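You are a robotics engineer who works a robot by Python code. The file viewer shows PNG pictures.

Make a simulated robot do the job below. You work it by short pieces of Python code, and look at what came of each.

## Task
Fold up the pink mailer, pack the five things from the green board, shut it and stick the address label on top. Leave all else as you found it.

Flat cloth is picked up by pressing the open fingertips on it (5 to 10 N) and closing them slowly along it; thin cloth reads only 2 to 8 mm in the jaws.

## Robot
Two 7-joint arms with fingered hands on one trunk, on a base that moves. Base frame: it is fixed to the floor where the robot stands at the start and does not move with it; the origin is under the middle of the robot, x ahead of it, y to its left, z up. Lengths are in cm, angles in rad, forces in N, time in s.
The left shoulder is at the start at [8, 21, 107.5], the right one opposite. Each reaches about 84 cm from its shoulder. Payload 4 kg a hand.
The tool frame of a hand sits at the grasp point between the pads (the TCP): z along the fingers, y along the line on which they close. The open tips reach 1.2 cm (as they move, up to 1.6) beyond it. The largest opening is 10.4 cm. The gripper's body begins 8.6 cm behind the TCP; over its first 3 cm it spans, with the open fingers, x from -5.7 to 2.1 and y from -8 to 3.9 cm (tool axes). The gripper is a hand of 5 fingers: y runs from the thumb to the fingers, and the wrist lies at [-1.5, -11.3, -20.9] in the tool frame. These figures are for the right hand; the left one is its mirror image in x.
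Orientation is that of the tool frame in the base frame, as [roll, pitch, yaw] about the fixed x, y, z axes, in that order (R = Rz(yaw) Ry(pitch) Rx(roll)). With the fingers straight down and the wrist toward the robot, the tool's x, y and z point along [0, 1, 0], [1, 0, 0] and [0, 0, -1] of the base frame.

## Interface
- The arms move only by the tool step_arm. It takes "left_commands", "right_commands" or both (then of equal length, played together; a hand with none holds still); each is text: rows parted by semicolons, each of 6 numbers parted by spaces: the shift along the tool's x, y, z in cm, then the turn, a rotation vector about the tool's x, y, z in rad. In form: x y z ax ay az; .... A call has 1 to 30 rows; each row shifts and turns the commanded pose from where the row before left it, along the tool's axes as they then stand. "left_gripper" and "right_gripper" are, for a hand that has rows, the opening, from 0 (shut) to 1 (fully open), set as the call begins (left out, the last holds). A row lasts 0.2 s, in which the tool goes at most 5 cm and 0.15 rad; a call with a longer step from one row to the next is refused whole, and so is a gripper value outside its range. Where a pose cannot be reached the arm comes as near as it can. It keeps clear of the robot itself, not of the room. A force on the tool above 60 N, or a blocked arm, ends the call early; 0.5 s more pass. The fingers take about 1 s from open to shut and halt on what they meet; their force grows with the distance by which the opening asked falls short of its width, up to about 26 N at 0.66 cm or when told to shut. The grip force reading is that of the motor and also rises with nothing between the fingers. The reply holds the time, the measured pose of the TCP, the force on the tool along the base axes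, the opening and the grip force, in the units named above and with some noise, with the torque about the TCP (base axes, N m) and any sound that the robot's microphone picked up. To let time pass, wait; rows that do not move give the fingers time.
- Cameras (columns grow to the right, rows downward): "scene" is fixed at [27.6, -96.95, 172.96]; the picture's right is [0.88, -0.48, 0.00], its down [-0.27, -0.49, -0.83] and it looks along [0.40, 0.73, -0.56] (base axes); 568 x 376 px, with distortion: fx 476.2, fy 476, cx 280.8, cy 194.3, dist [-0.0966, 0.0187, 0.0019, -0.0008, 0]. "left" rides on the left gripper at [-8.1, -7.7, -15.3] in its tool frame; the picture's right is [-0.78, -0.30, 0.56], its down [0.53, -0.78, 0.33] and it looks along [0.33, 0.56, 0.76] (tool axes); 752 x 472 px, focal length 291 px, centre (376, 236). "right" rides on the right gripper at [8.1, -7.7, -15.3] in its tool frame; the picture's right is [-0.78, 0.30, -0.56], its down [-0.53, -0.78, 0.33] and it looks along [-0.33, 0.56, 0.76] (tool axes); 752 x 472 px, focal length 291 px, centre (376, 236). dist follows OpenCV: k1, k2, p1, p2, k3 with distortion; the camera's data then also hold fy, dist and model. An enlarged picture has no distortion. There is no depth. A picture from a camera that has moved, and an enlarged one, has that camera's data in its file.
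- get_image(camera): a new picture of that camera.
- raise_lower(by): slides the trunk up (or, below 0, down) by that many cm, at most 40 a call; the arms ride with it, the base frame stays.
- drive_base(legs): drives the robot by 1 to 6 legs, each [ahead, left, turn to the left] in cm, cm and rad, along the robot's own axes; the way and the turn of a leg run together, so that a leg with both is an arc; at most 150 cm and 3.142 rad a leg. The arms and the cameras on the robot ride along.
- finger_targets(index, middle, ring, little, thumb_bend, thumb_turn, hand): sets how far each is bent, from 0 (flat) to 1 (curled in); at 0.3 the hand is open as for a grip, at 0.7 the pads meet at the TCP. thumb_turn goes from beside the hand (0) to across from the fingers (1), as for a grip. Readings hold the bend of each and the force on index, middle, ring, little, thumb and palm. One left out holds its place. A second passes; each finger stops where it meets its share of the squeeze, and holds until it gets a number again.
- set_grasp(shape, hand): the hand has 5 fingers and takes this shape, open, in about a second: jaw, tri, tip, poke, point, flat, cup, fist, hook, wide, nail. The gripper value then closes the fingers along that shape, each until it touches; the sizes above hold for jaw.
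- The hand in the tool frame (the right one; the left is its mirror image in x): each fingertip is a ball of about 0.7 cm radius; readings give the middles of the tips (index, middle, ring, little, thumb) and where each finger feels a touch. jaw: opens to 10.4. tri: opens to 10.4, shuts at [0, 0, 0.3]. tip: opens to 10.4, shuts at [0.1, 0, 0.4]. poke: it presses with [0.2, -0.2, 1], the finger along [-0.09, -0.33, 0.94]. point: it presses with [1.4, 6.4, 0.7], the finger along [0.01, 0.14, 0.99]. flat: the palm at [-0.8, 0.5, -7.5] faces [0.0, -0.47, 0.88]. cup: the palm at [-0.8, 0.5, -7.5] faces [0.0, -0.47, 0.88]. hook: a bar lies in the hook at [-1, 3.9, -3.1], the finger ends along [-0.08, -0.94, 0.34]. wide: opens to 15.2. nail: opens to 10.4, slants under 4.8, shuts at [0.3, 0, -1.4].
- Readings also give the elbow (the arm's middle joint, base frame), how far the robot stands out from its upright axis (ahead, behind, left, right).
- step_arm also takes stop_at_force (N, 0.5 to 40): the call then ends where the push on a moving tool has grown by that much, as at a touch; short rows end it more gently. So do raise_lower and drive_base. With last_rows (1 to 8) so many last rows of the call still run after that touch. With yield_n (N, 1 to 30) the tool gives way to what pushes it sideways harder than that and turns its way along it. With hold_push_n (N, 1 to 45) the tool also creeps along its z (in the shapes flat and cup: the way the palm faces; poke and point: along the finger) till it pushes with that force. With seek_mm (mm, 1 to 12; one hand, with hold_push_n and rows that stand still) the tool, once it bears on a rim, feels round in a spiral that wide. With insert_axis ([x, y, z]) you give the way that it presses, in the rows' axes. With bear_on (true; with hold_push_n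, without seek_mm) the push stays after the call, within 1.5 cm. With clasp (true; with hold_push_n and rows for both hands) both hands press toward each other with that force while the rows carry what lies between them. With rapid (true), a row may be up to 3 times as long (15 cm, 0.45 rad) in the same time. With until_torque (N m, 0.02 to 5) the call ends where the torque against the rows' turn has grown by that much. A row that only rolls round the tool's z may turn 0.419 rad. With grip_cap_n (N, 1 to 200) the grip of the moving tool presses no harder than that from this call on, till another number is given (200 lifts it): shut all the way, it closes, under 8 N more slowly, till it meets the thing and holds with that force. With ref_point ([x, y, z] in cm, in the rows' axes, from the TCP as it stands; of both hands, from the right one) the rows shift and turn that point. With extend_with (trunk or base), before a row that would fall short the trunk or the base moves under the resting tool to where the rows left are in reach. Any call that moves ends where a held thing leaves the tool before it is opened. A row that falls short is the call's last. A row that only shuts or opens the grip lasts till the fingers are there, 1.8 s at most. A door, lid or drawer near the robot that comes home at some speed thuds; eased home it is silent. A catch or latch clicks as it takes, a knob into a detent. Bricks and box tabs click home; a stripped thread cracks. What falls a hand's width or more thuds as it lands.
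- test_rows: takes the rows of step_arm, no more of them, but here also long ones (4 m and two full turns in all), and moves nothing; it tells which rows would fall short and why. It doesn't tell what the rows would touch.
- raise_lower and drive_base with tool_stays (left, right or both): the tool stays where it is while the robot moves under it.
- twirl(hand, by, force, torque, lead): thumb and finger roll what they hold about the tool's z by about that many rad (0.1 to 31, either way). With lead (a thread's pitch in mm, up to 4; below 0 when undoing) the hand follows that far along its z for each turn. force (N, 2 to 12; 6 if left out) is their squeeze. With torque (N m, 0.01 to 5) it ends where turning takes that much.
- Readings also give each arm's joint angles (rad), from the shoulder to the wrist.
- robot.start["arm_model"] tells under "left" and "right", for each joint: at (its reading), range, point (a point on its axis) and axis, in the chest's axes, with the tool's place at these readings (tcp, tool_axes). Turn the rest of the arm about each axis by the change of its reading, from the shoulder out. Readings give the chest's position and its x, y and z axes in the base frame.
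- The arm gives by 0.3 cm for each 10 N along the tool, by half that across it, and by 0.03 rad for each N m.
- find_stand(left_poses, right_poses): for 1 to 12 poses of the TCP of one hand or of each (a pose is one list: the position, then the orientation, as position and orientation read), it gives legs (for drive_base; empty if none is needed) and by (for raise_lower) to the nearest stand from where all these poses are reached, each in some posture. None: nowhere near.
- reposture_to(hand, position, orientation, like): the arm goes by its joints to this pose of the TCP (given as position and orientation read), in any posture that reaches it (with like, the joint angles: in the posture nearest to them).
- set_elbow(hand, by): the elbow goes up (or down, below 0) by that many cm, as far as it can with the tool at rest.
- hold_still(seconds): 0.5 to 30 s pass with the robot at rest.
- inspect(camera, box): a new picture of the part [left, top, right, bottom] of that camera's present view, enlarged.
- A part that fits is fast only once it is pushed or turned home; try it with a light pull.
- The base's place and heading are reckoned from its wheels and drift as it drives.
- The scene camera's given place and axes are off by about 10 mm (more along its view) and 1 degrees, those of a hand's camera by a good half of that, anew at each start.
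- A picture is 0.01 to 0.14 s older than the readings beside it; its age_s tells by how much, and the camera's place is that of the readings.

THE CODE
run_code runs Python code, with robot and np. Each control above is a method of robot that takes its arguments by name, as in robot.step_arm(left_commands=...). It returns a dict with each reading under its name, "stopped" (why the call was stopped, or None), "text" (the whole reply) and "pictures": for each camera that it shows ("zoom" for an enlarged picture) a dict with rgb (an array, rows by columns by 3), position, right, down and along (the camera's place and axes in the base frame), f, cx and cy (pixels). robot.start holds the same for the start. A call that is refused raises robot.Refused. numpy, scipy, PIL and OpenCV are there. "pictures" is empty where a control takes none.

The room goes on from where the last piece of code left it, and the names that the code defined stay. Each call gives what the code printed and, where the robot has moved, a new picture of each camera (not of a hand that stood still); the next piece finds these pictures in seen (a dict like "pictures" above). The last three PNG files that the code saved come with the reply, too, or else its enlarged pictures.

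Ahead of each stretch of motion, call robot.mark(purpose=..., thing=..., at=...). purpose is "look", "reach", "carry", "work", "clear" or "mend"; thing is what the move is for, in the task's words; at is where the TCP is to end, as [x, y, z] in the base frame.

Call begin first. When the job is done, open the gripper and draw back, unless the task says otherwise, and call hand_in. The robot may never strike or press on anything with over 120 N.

Request:
begin()

```text
The code runs in /workdir/runs/start0.
time: 0.0
left_position: [38.35, 44.59, 97.87]
left_orientation: [-3.139, 0.001, 1.57]
left_ft_force: [-0.4, 0.4, 1.0]
left_wrist_torque: [0.0, -0.02, 0.03]
left_width: 10.35
left_gripper_force: 0.0
left_shape: jaw
left_bend: [0.3, 0.3, 0.3, 0.3, 0.3, 0.97]
left_finger forces: [0.0, 0.0, 0.0, 0.0, 0.0, 0.0]
left_fingertips: [[-0.68, 5.8, 0.23], [1.12, 5.89, 0.4], [2.82, 5.97, -0.03], [4.27, 5.66, -1.87], [-0.01, -5.95, 0.16]]
left_joint angles: [1.318, 1.087, -0.468, 1.838, 1.105, -2.012, -0.058]
left_elbow: [13.84, 46.11, 92.15]
right_position: [42.24, 6.92, 93.82]
right_orientation: [-3.142, 0.001, 1.573]
right_ft_force: [-0.3, -0.1, 1.0]
right_wrist_torque: [-0.03, 0.01, 0.0]
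right_width: 10.37
right_gripper_force: 0.1
right_shape: jaw
right_bend: [0.3, 0.3, 0.3, 0.3, 0.3, 0.97]
right_finger forces: [0.0, 0.0, 0.0, 0.0, 0.0, 0.1]
right_fingertips: [[0.59, 5.76, 0.28], [-1.11, 5.89, 0.49], [-2.76, 5.81, -0.01], [-4.31, 5.72, -1.89], [0.04, -5.95, 0.22]]
right_joint angles: [-1.07, 0.93, 0.274, 1.749, -0.778, -2.012, 0.276]
right_elbow: [18.71, -0.5, 87.85]
trunk travel left (down, up): [-45.0, 39.0]
robot x, y, heading: [-0.06, 0.0, -0.004]
stands out: [49.8, 27.0, 53.3, 29.8]
chest position: [0.15, 0.19, 107.51]
chest axes: [[1.0, 0.0, -0.0019], [0.0, 1.0, -0.002], [0.0019, 0.002, 1.0]]
at 0 s; pictures: scene, right, left
```

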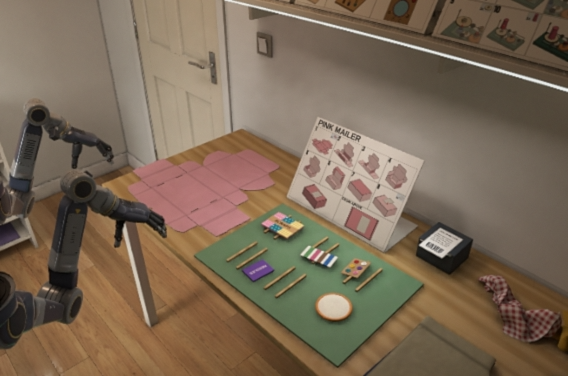

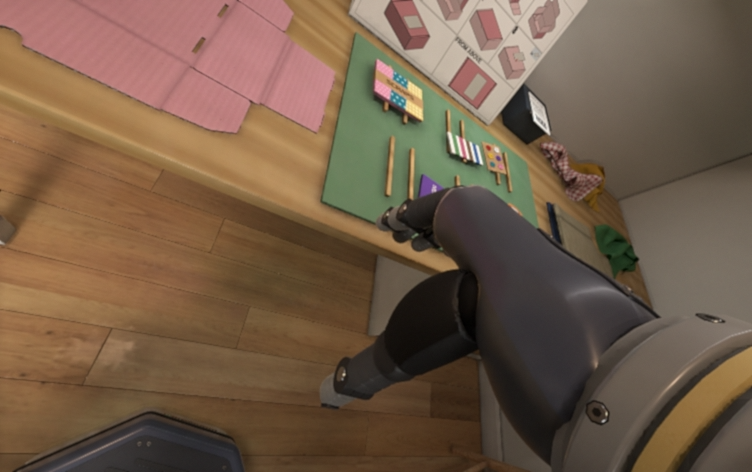

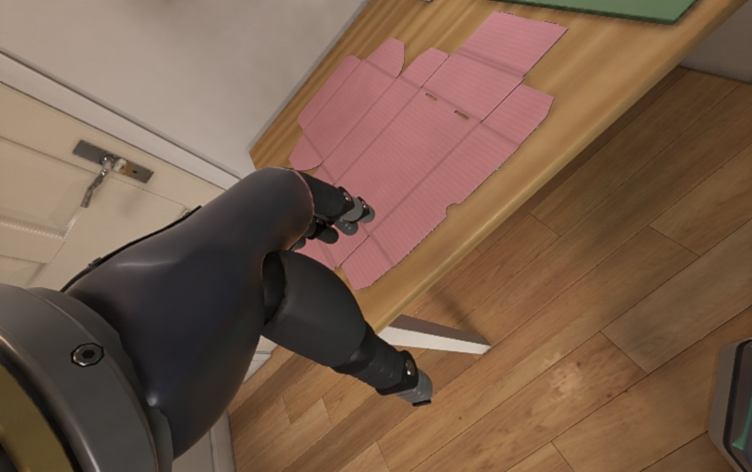

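```python
import numpy as np, cv2
from PIL import Image
print(robot.start.keys())
print({k:(v if k!='rgb' else v.shape) for k,v in robot.start['pictures']['scene'].items()})
print(robot.start['arm_model'])
def zoom(cam, box, name=None):
    r=robot.inspect(camera=cam, box=box)
    p=r['pictures']['zoom']
    if name: Image.fromarray(p['rgb']).save(name)
    return p
z1=zoom('scene',[280,110,430,255],'a.png')
z2=zoom('scene',[120,130,290,245],'b.png')
z3=zoom('scene',[210,195,400,335],'c.png')
print({k:(v if k!='rgb' else v.shape) for k,v in z1.items()})
```

```text
dict_keys(['stopped', 'text', 'time', 'left_position', 'left_orientation', 'left_ft_force', 'left_wrist_torque', 'left_width', 'left_gripper_force', 'left_shape', 'left_bend', 'left_finger forces', 'left_fingertips', 'left_joint angles', 'left_elbow', 'right_position', 'right_orientation', 'right_ft_force', 'right_wrist_torque', 'right_width', 'right_gripper_force', 'right_shape', 'right_bend', 'right_finger forces', 'right_fingertips', 'right_joint angles', 'right_elbow', 'trunk travel left (down, up)', 'robot x, y, heading', 'stands out', 'chest position', 'chest axes', 'pictures', 'arm_model'])
{'position': array([ 27.6 , -96.95, 172.96]), 'right': array([ 0.8765, -0.4814,  0.    ]), 'down': array([-0.2672, -0.4865, -0.8318]), 'along': array([ 0.4005,  0.729 , -0.5551]), 'f': 476.2, 'cx': 280.8, 'cy': 194.3, 'fy': 476.0, 'dist': array([-0.0966,  0.0187,  0.0019, -0.0008,  0.    ]), 'model': 'radial', 'age_s': 0.029, 'rgb': (376, 568, 3)}
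{'left': {'at': [1.3172, 1.08821, -0.46775, 1.83818, 1.10444, -2.01289, -0.0576], 'range': [[-1.8675, 1.8675], [-1.15192, 2.16421], [-2.56563, 2.56563], [0.03491, 2.56563], [-2.86234, 2.86234], [-2.00713, 2.00713], [-3.00197, 3.00197]], 'point': [[7.79, 20.78, 7.06], [7.8, 20.79, 0.06], [9.81, 28.52, -4.09], [13.41, 45.97, -15.38], [17.12, 44.64, -6.4], [26.52, 45.64, 11.68], [30.75, 45.66, 6.1]], 'axis': [[-0.0019, -0.002, 1.0], [0.968, -0.2508, 0.0013], [-0.223, -0.8584, 0.462], [0.8123, -0.4257, -0.3987], [-0.4609, -0.0494, -0.8861], [0.0459, -0.9984, 0.0318], [-0.6039, -0.0023, 0.797]], 'slides': [False, False, False, False, False, False, False], 'tcp': [37.93, 44.21, -9.22], 'tool_axes': [[-0.0001, 1.0, 0.0029], [1.0, 0.0, 0.0027], [0.0027, 0.0029, -1.0]]}, 'right': {'at': [-1.07006, 0.93096, 0.27349, 1.74795, -0.77824, -2.01254, 0.27489], 'range': [[-1.8675, 1.8675], [-1.15192, 2.16421], [-2.56563, 2.56563], [0.03491, 2.56563], [-2.86234, 2.86234], [-2.00713, 2.00713], [-3.00197, 3.00197]], 'point': [[7.79, -21.22, 6.98], [7.8, -21.21, -0.02], [11.27, -14.87, -5.37], [18.36, -0.81, -19.41], [21.6, 0.0, -10.19], [30.48, 4.96, 7.49], [34.71, 4.98, 1.91]], 'axis': [[0.0019, 0.002, -1.0], [0.8772, -0.48, 0.0007], [0.3862, 0.7049, -0.5949], [0.7677, -0.6032, -0.2164], [0.4353, 0.2431, 0.8669], [0.2165, -0.9629, 0.1612], [0.6039, 0.0023, -0.7971]], 'slides': [False, False, False, False, False, False, False], 'tcp': [41.88, 6.52, -13.4], 'tool_axes': [[-0.0001, 1.0, 0.0028], [1.0, 0.0001, 0.0026], [0.0026, 0.0028, -1.0]]}}
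{'position': array([ 27.6 , -96.95, 172.96]), 'right': array([ 0.8765, -0.4814,  0.    ]), 'down': array([-0.2672, -0.4865, -0.8318]), 'along': array([ 0.4005,  0.729 , -0.5551]), 'f': 1220.5, 'cx': 90.9, 'cy': 219.4, 'age_s': 0.029, 'rgb': (377, 568, 3)}
at 0 s; pictures: a.png, b.png, c.png
```

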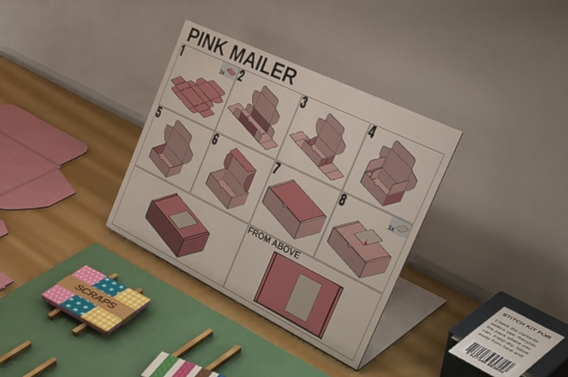

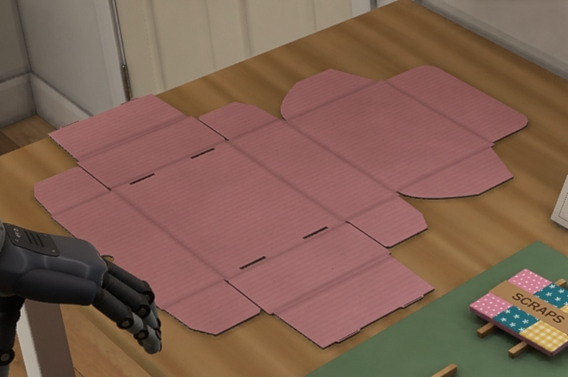

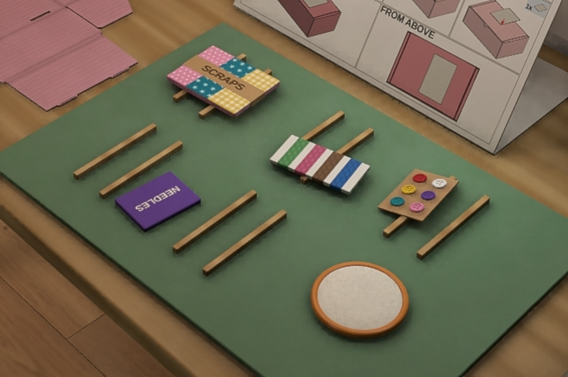

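```python
def zoomup(cam, box, name, s=2):
    p=zoom(cam,box)
    im=Image.fromarray(p['rgb']); im=im.resize((im.width*s,im.height*s),Image.LANCZOS); im.save(name)
    return p
zoomup('scene',[305,125,365,165],'a.png')
zoomup('scene',[355,140,415,195],'b.png')
zoomup('scene',[295,150,375,205],'c.png')
```

```text
at 0 s; pictures: a.png, b.png, c.png
```

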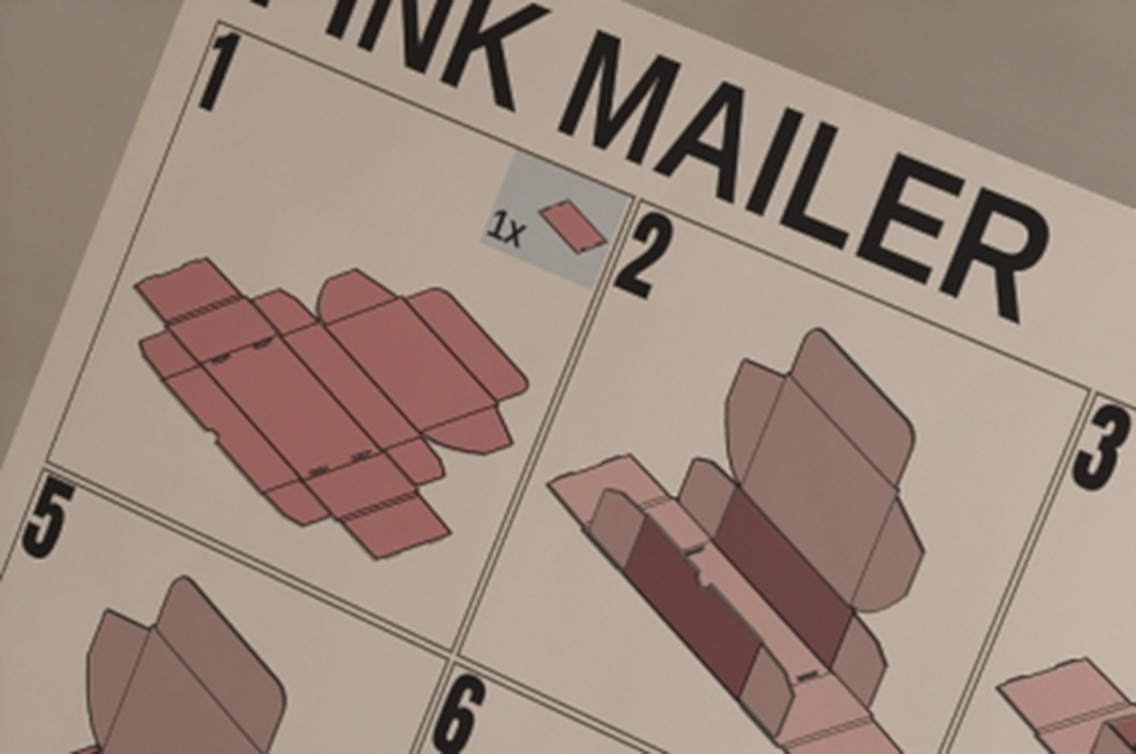

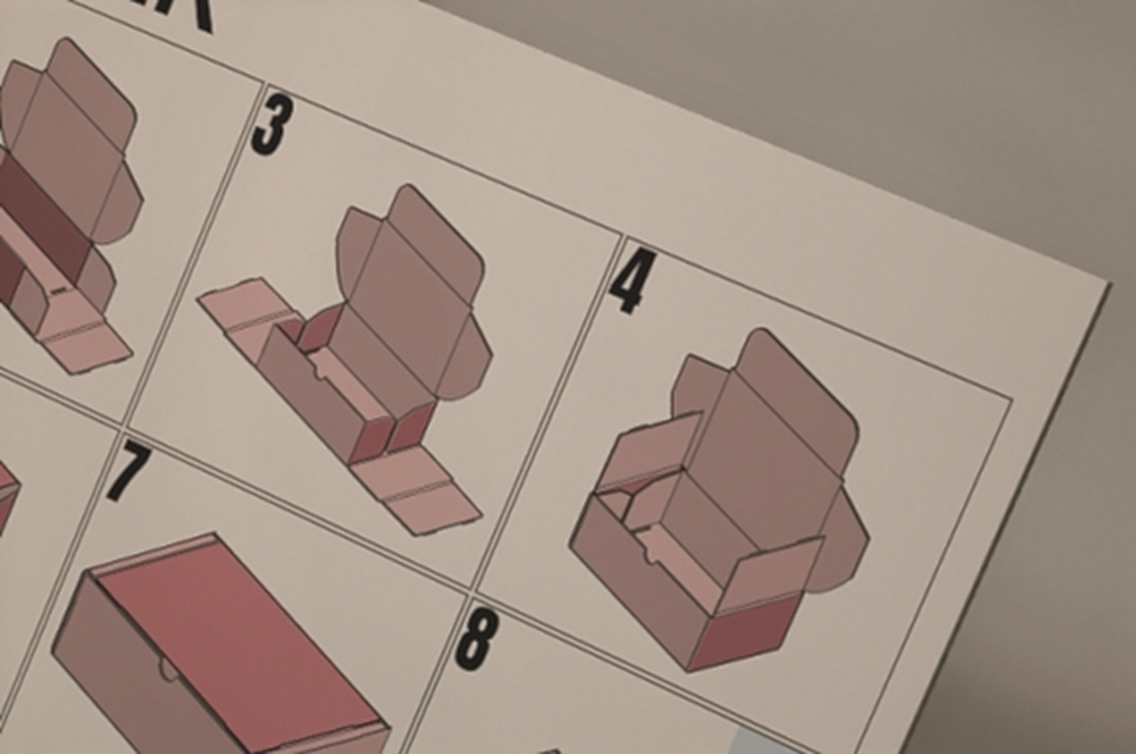

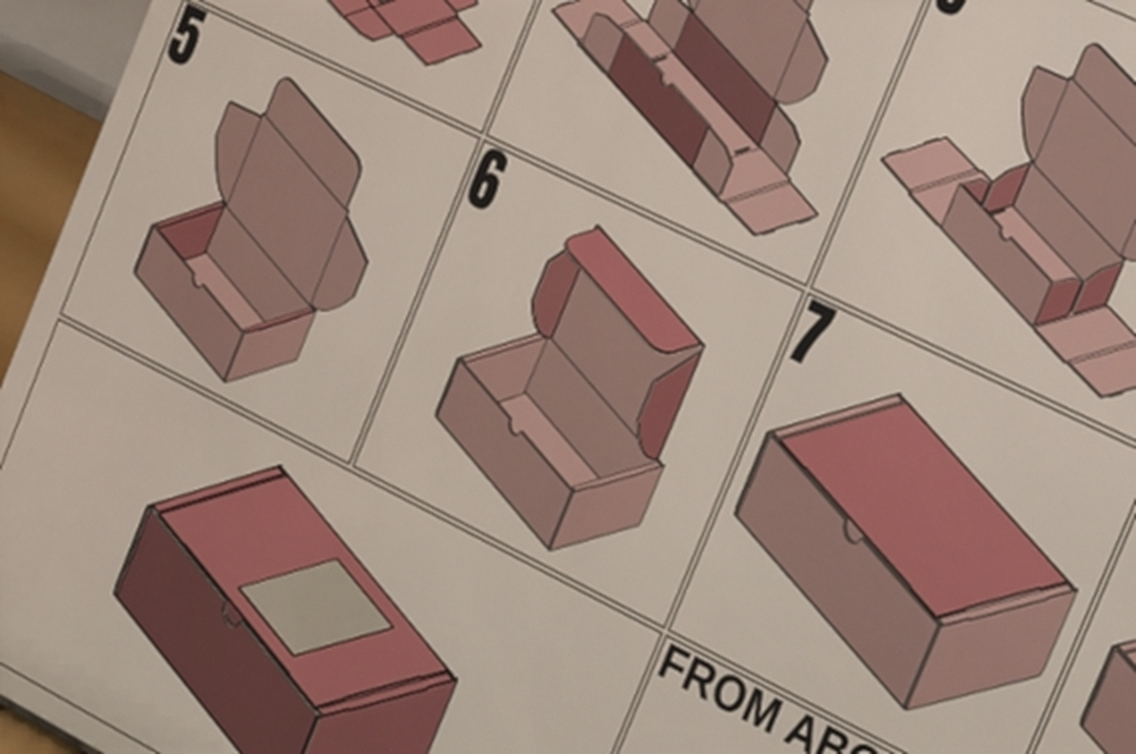

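```python
zoomup('scene',[325,175,405,250],'a.png')
zoomup('scene',[405,210,485,280],'b.png')
zoomup('scene',[290,170,350,220],'c.png')
```

```text
at 0 s; pictures: a.png, b.png, c.png
```

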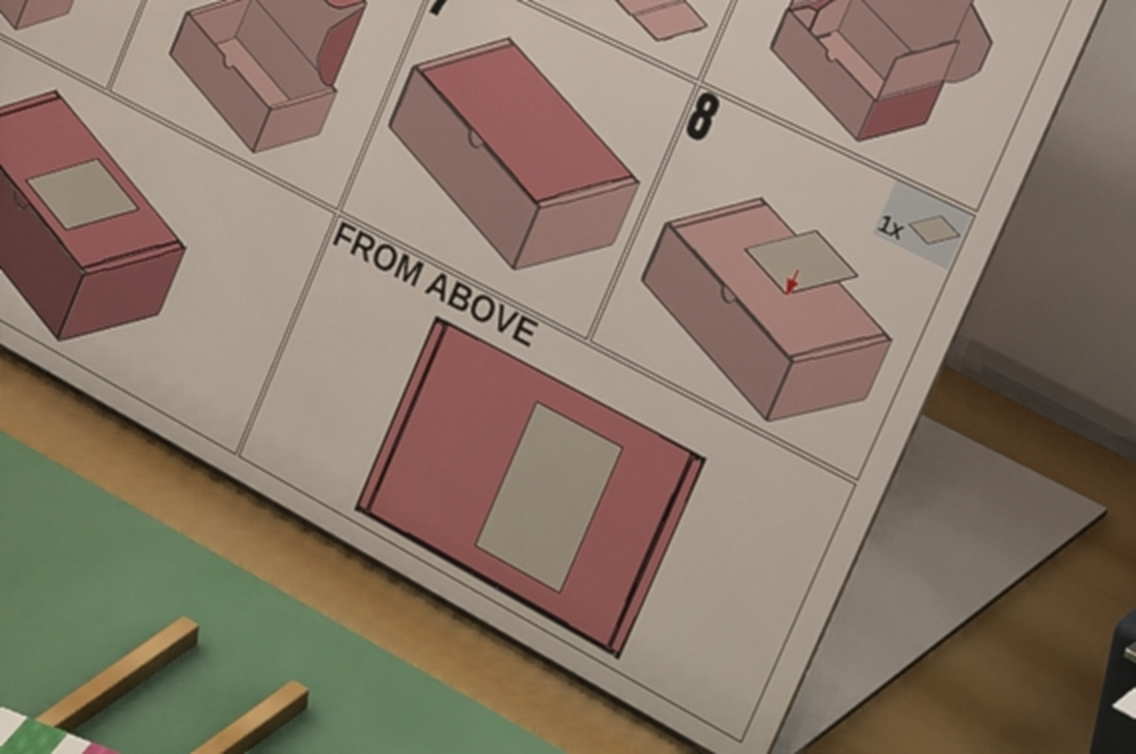

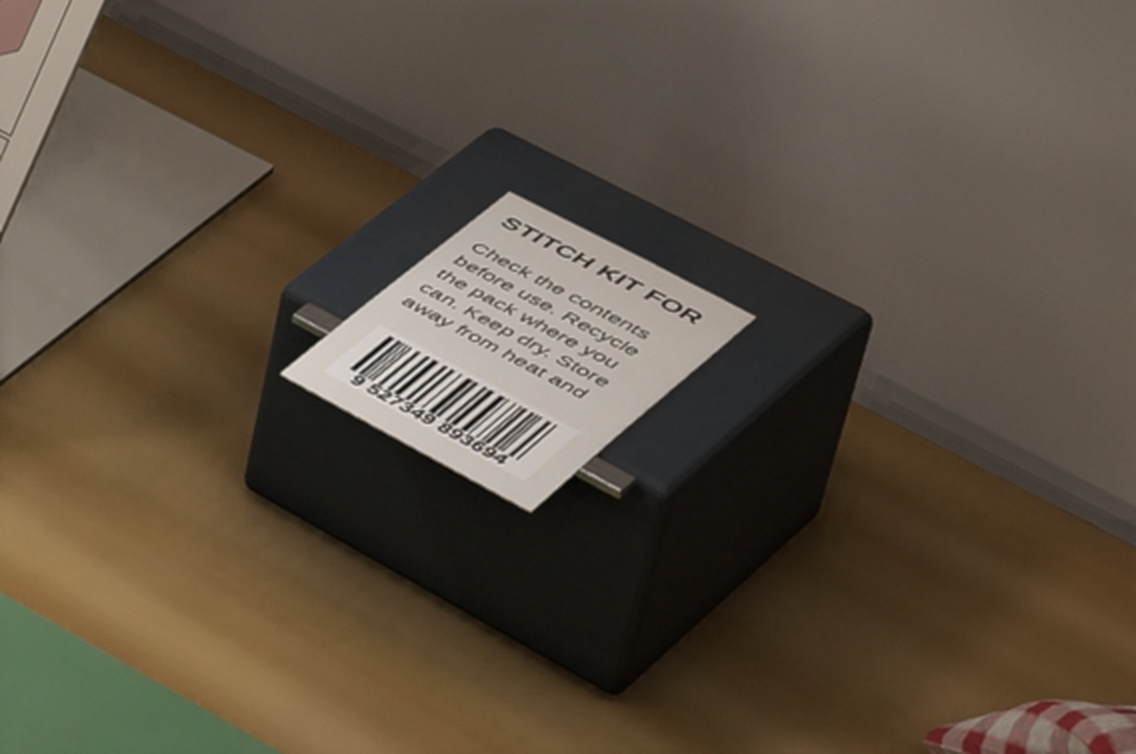

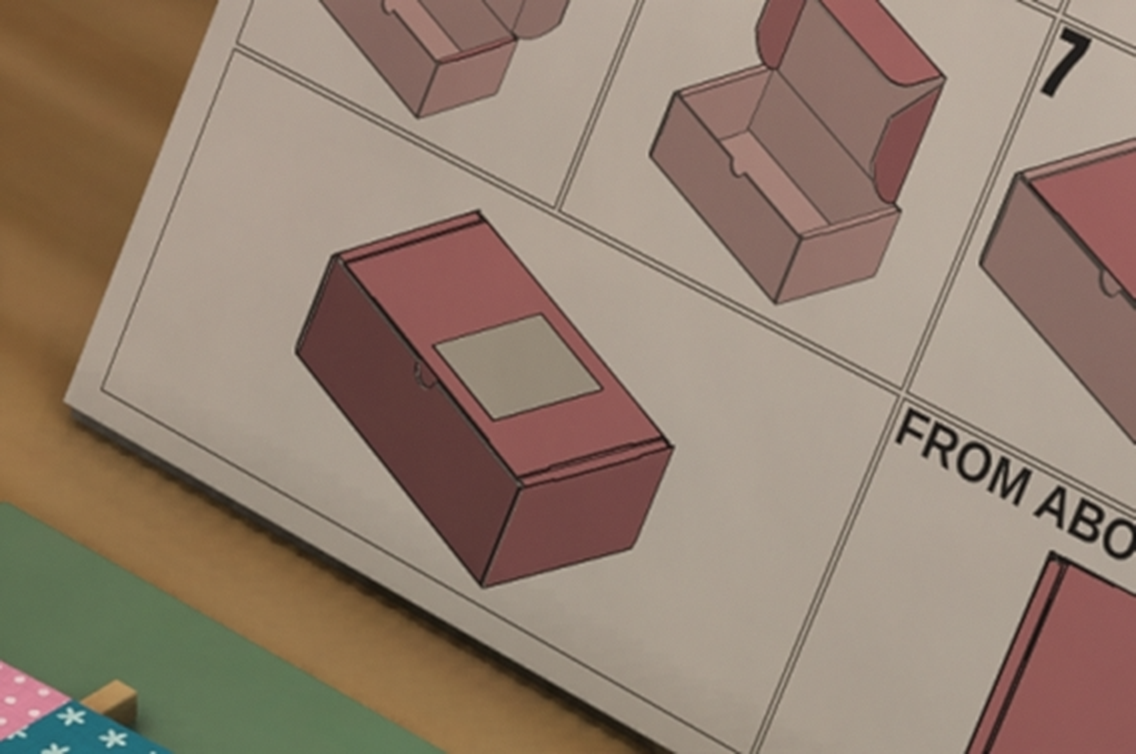

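```python
from scipy.spatial.transform import Rotation as Rot
def ray(p,u,v):
    if 'dist' in p and p.get('dist') is not None and np.any(p['dist']):
        K=np.array([[p['f'],0,p['cx']],[0,p.get('fy',p['f']),p['cy']],[0,0,1]])
        x,y=cv2.undistortPoints(np.array([[[u,v]]],float),K,np.array(p['dist'],float))[0,0]
    else:
        x=(u-p['cx'])/p['f']; y=(v-p['cy'])/p.get('fy',p['f'])
    d=np.array(p['right'])*x+np.array(p['down'])*y+np.array(p['along'])
    return np.array(p['position'],float), d/np.linalg.norm(d)
def onz(p,u,v,z):
    o,d=ray(p,u,v); return o+d*(z-o[2])/d[2]
def proj(p,X):
    X=np.atleast_2d(np.array(X,float))-np.array(p['position'])
    c=np.stack([X@np.array(p['right']),X@np.array(p['down']),X@np.array(p['along'])],1)
    if 'dist' in p and p.get('dist') is not None and np.any(p['dist']):
        K=np.array([[p['f'],0,p['cx']],[0,p.get('fy',p['f']),p['cy']],[0,0,1]])
        return cv2.projectPoints(c,np.zeros(3),np.zeros(3),K,np.array(p['dist'],float))[0][:,0]
    return np.stack([p['cx']+p['f']*c[:,0]/c[:,2],p['cy']+p.get('fy',p['f'])*c[:,1]/c[:,2]],1)
def tri(*obs):
    A=np.zeros((3,3));b=np.zeros(3);rs=[]
    for p,u,v in obs:
        o,d=ray(p,u,v);M=np.eye(3)-np.outer(d,d);A+=M;b+=M@o;rs.append((o,M))
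    X=np.linalg.solve(A,b)
    return X,[round(float(np.linalg.norm(M@(X-o))),2) for o,M in rs]
np.set_printoptions(precision=2,suppress=True,linewidth=160)
S0=robot.start['pictures']
zl=zoom('left',[280,0,580,300],'a.png')
zr=zoom('right',[0,0,360,150],'b.png')
zs=zoom('scene',[125,140,285,240],'c.png')
for z in (zl,zr,zs): print(z['rgb'].shape,z['f'],z['cx'],z['cy'],z['position'])
```

```text
(472, 752, 3) 457.8 291.0 371.3 [ 30.59  36.34 113.23]
(472, 752, 3) 607.8 785.4 493.0 [ 34.61  15.02 109.14]
(377, 568, 3) 1672.0 553.1 204.0 [ 27.6  -96.95 172.96]
at 0 s; pictures: a.png, b.png, c.png
```

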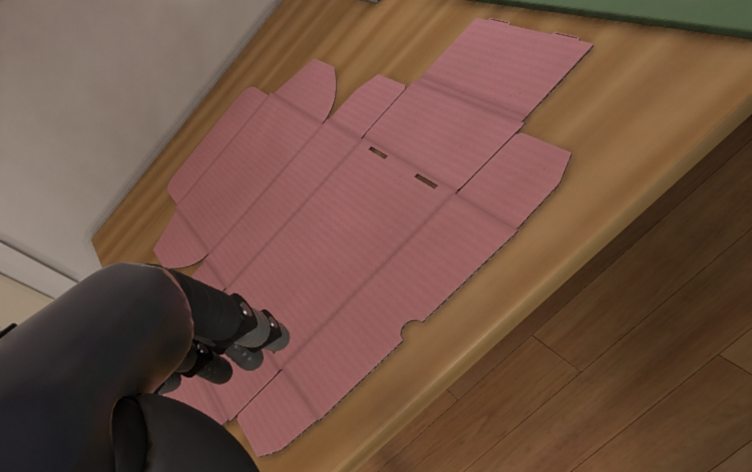

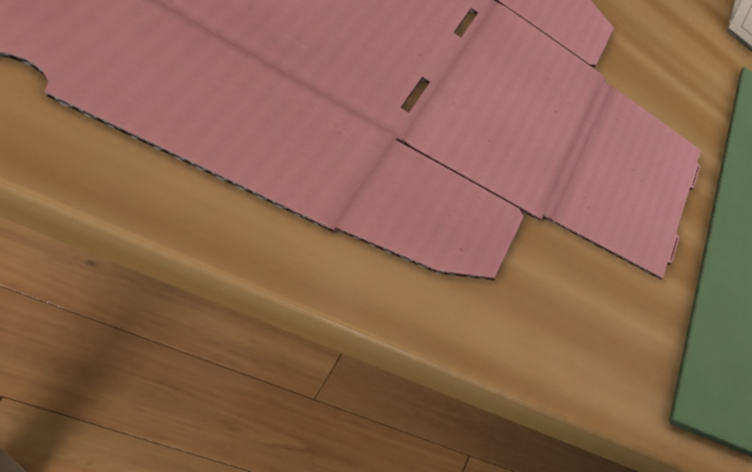

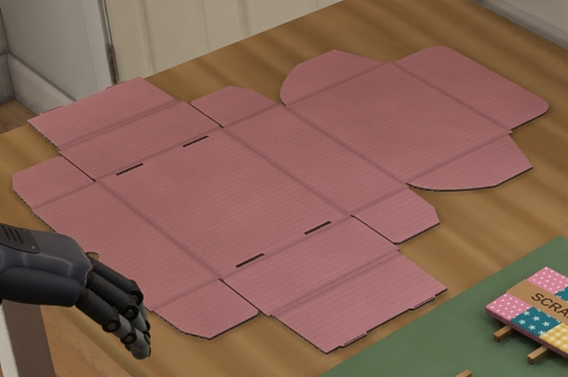

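```python
pts={'slot1':[(426,181),(415,94),(250,260)],'slot2':[(378,152.5),(466,22),(317,228)],
'iwn':[(593,45),(664,277),(326,352)],'iwf':[(477,18),(700,150),(447,288)],'ear':[(571,152),(495,278),(211,337)],'bc':[(457,192),(397,139),(220,279)]}
for k,(a,b,c) in pts.items():
    print(k,tri((zl,*a),(zr,*b),(zs,*c)),tri((zl,*a),(zr,*b)))
```

```text
slot1 (array([64.73, 31.42, 79.25]), [0.17, 0.2, 0.25]) (array([64.27, 31.34, 79.55]), [0.04, 0.04])
slot2 (array([72.36, 33.18, 79.29]), [0.2, 0.2, 0.32]) (array([71.84, 33.06, 79.51]), [0.03, 0.03])
iwn (array([65.76, 15.14, 78.98]), [0.3, 0.31, 0.35]) (array([64.79, 15.36, 79.68]), [0.04, 0.04])
iwf (array([79.19, 18.24, 78.99]), [0.41, 0.43, 0.55]) (array([77.64, 18.38, 79.75]), [0.1, 0.1])
ear (array([57.56, 22.19, 79.1 ]), [0.2, 0.29, 0.24]) (array([56.96, 22.25, 79.69]), [0.08, 0.08])
bc (array([61.25, 30.09, 79.21]), [0.16, 0.22, 0.18]) (array([60.75, 30.03, 79.66]), [0.05, 0.05])
at 0 s; pictures: none, as the robot has not moved
```

```python
def ortho(p,x0,x1,y0,y1,z,s=12,grid=5,F=None):
    # image: up = +x, left = +y ; F optional (origin, angle) frame
    xs=np.arange(x1,x0,-1/s); ys=np.arange(y1,y0,-1/s)
    Y,X=np.meshgrid(ys,xs)
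    P=np.stack([X.ravel(),Y.ravel(),np.full(X.size,z)],1)
    if F is not None:
        o,a=F; c,sn=np.cos(a),np.sin(a)
        P=np.stack([o[0]+c*P[:,0]-sn*P[:,1],o[1]+sn*P[:,0]+c*P[:,1],P[:,2]],1)
    uv=proj(p,P).astype(np.float32).reshape(X.shape+(2,))
    im=cv2.remap(np.ascontiguousarray(p['rgb']),uv[...,0],uv[...,1],cv2.INTER_CUBIC)
    if grid:
        ov=im.copy()
        for x in range(int(np.ceil(x0/grid)*grid),int(x1)+1,grid):
            r=int((x1-x)*s); cv2.line(ov,(0,r),(im.shape[1],r),(255,255,255),1); cv2.putText(im,str(x),(2,r-2),0,0.45,(255,255,0),1); cv2.putText(ov,str(x),(2,r-2),0,0.45,(255,255,0),1)
        for y in range(int(np.ceil(y0/grid)*grid),int(y1)+1,grid):
            c=int((y1-y)*s); cv2.line(ov,(c,0),(c,im.shape[0]),(255,255,255),1); cv2.putText(im,str(y),(c+2,12),0,0.45,(255,255,0),1); cv2.putText(ov,str(y),(c+2,12),0,0.45,(255,255,0),1)
        im=cv2.addWeighted(im,0.75,ov,0.25,0)
    return im
def save(im,n): Image.fromarray(im).save(n)
save(ortho(zs,45,110,5,80,79.2,s=14),'a.png')
save(ortho(zl,45,110,5,80,79.4,s=14),'b.png')
zb=zoom('scene',[190,190,430,370])
save(ortho(zb,40,105,-55,20,79.6,s=14),'c.png')
```

```text
at 0 s; pictures: a.png, b.png, c.png
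```

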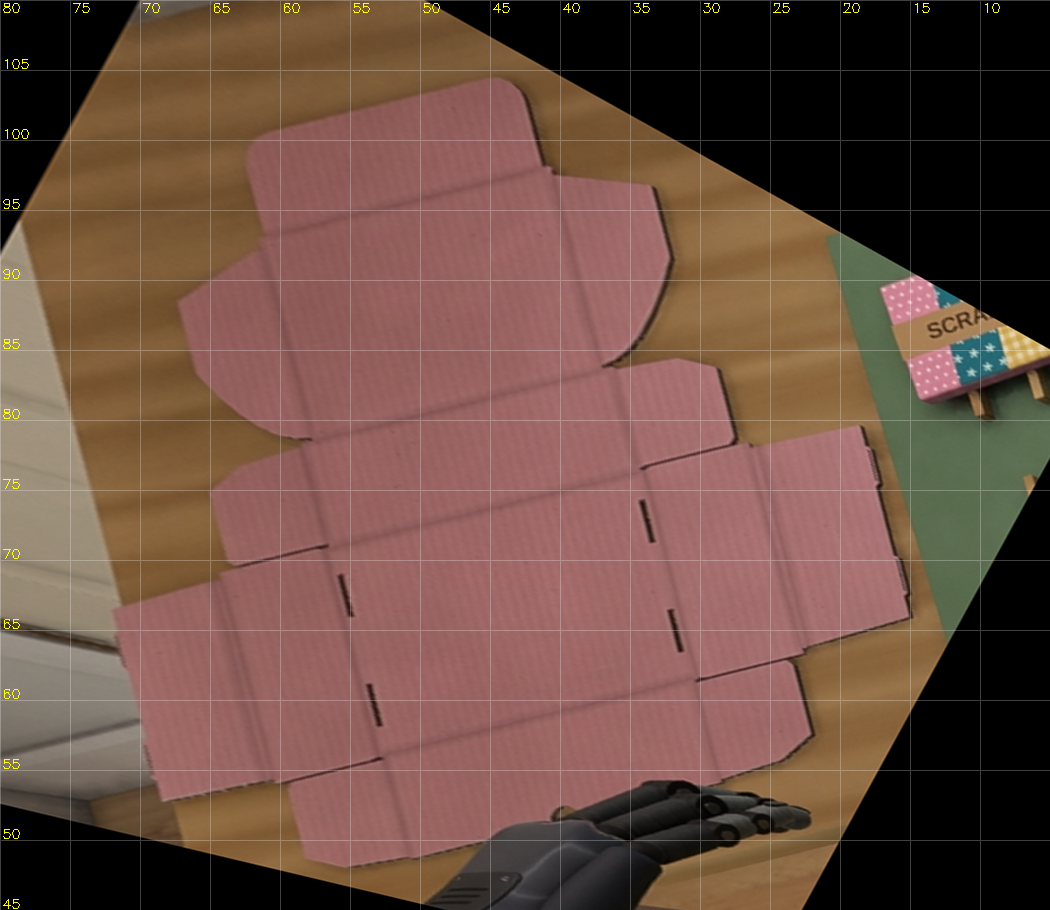

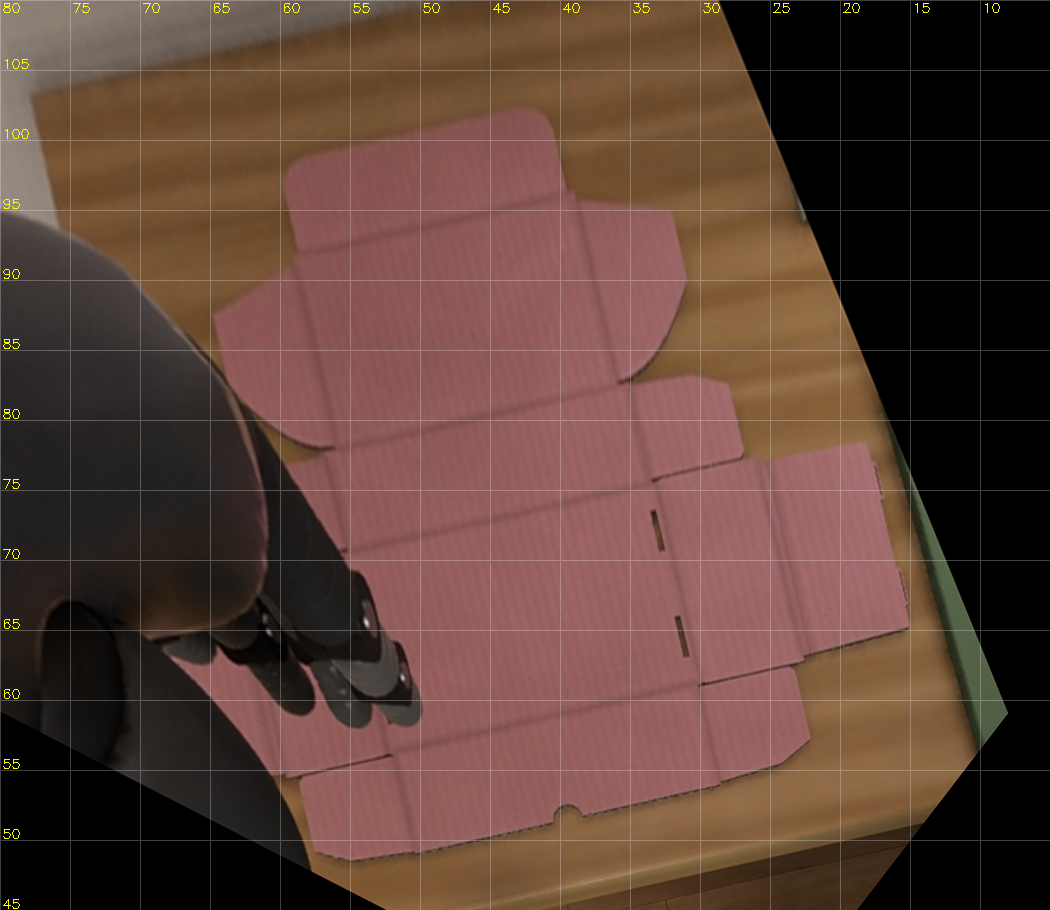

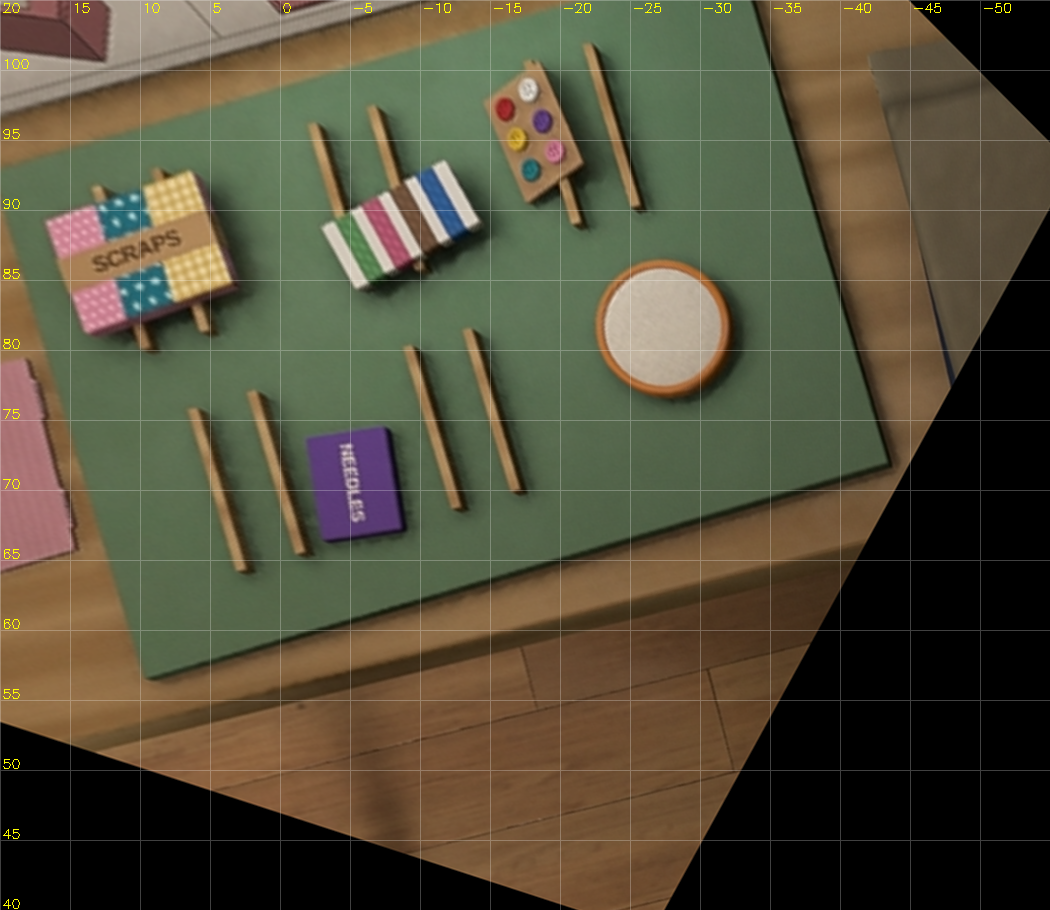

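```python
zoomup('scene',[225,145,285,200],'a.png')
zoomup('scene',[165,190,255,240],'b.png')
zoomup('right',[130,0,350,140],'c.png')
```

```text
at 0 s; pictures: a.png, b.png, c.png
```

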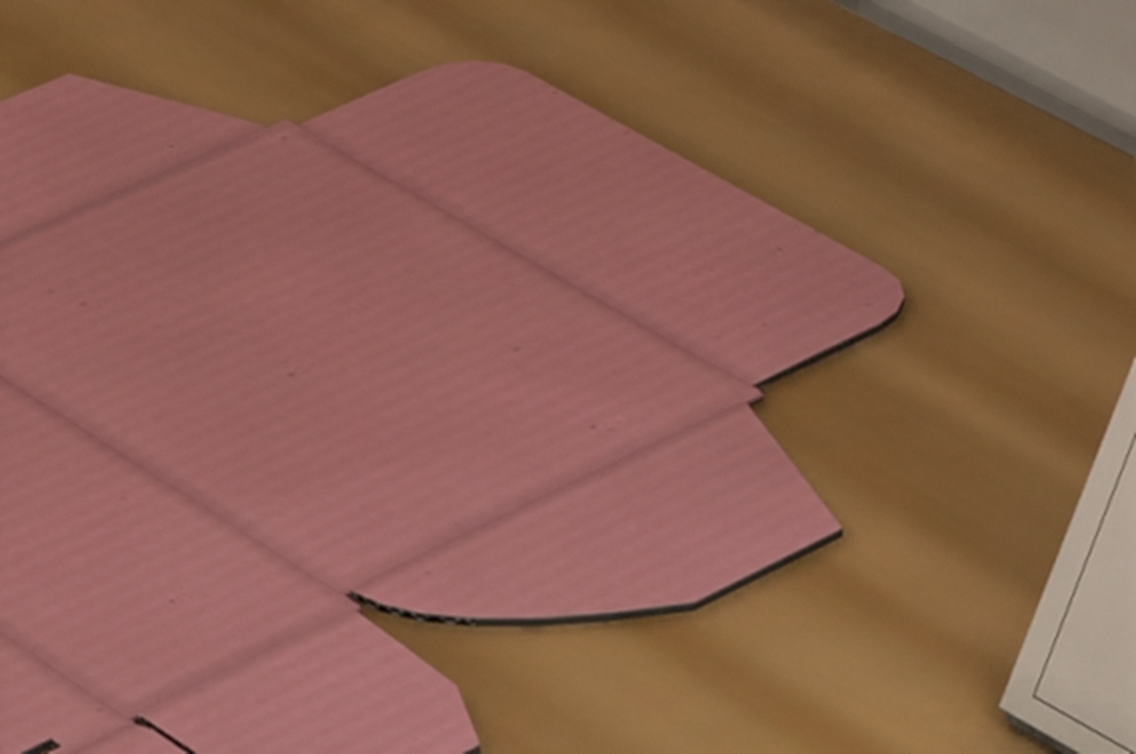

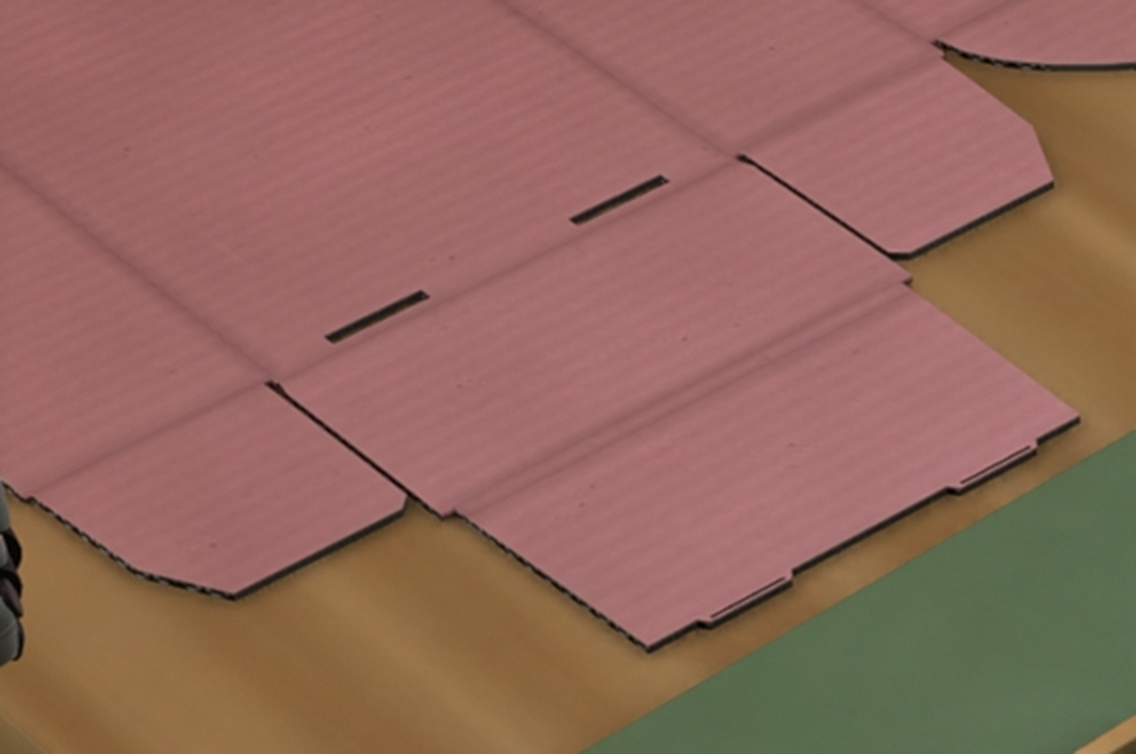

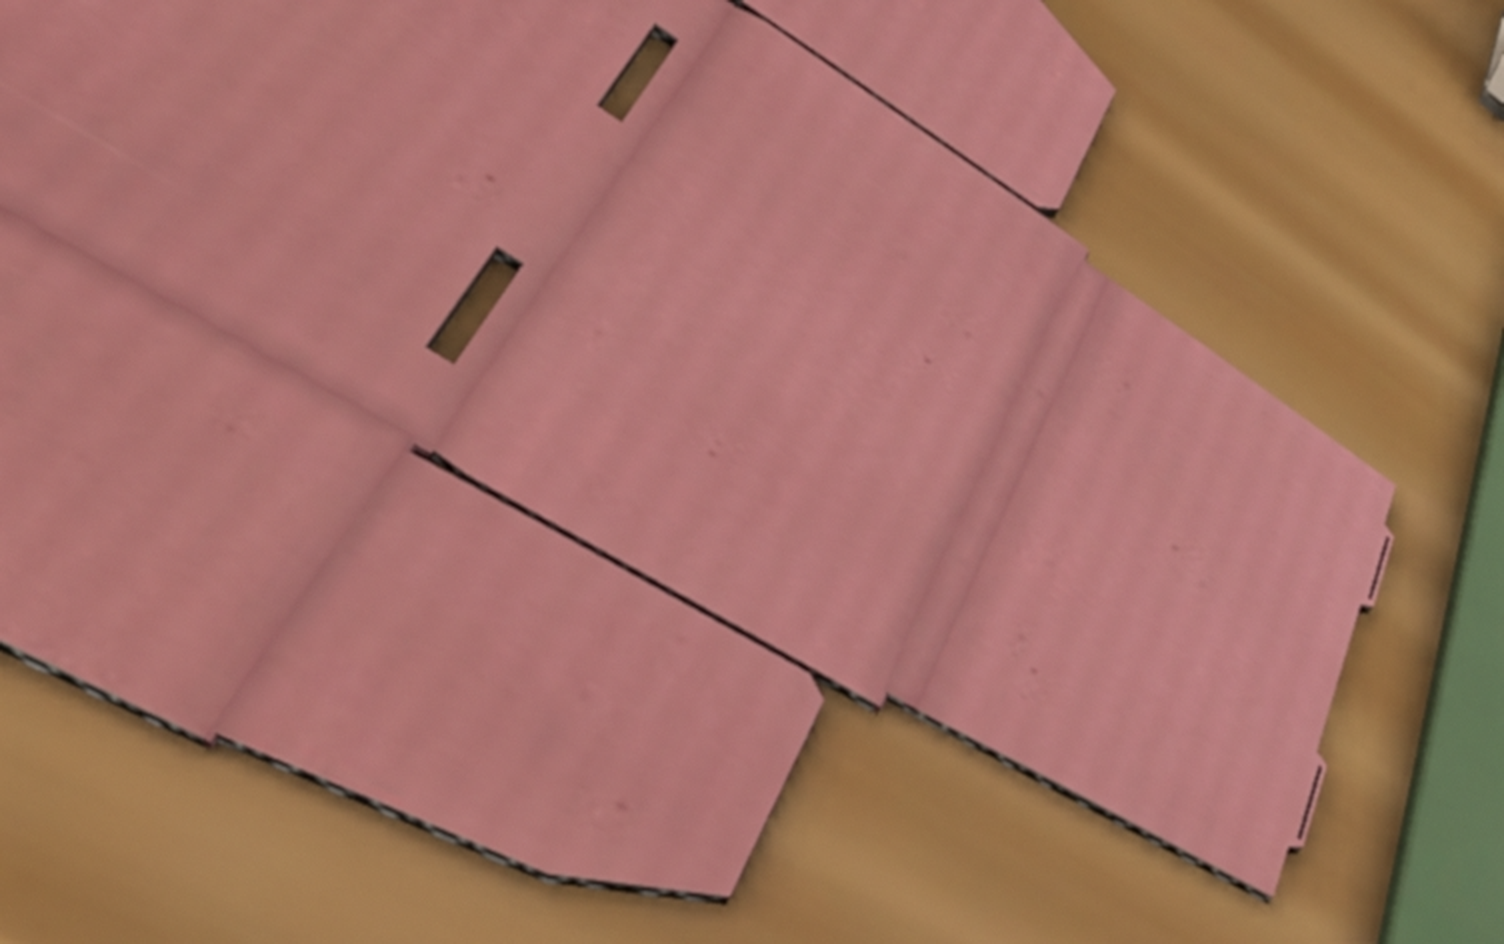

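```python
zoomup('scene',[100,150,190,210],'a.png')
zoomup('left',[330,170,520,300],'b.png')
zoomup('left',[270,20,460,180],'c.png')
```

```text
at 0 s; pictures: a.png, b.png, c.png
```

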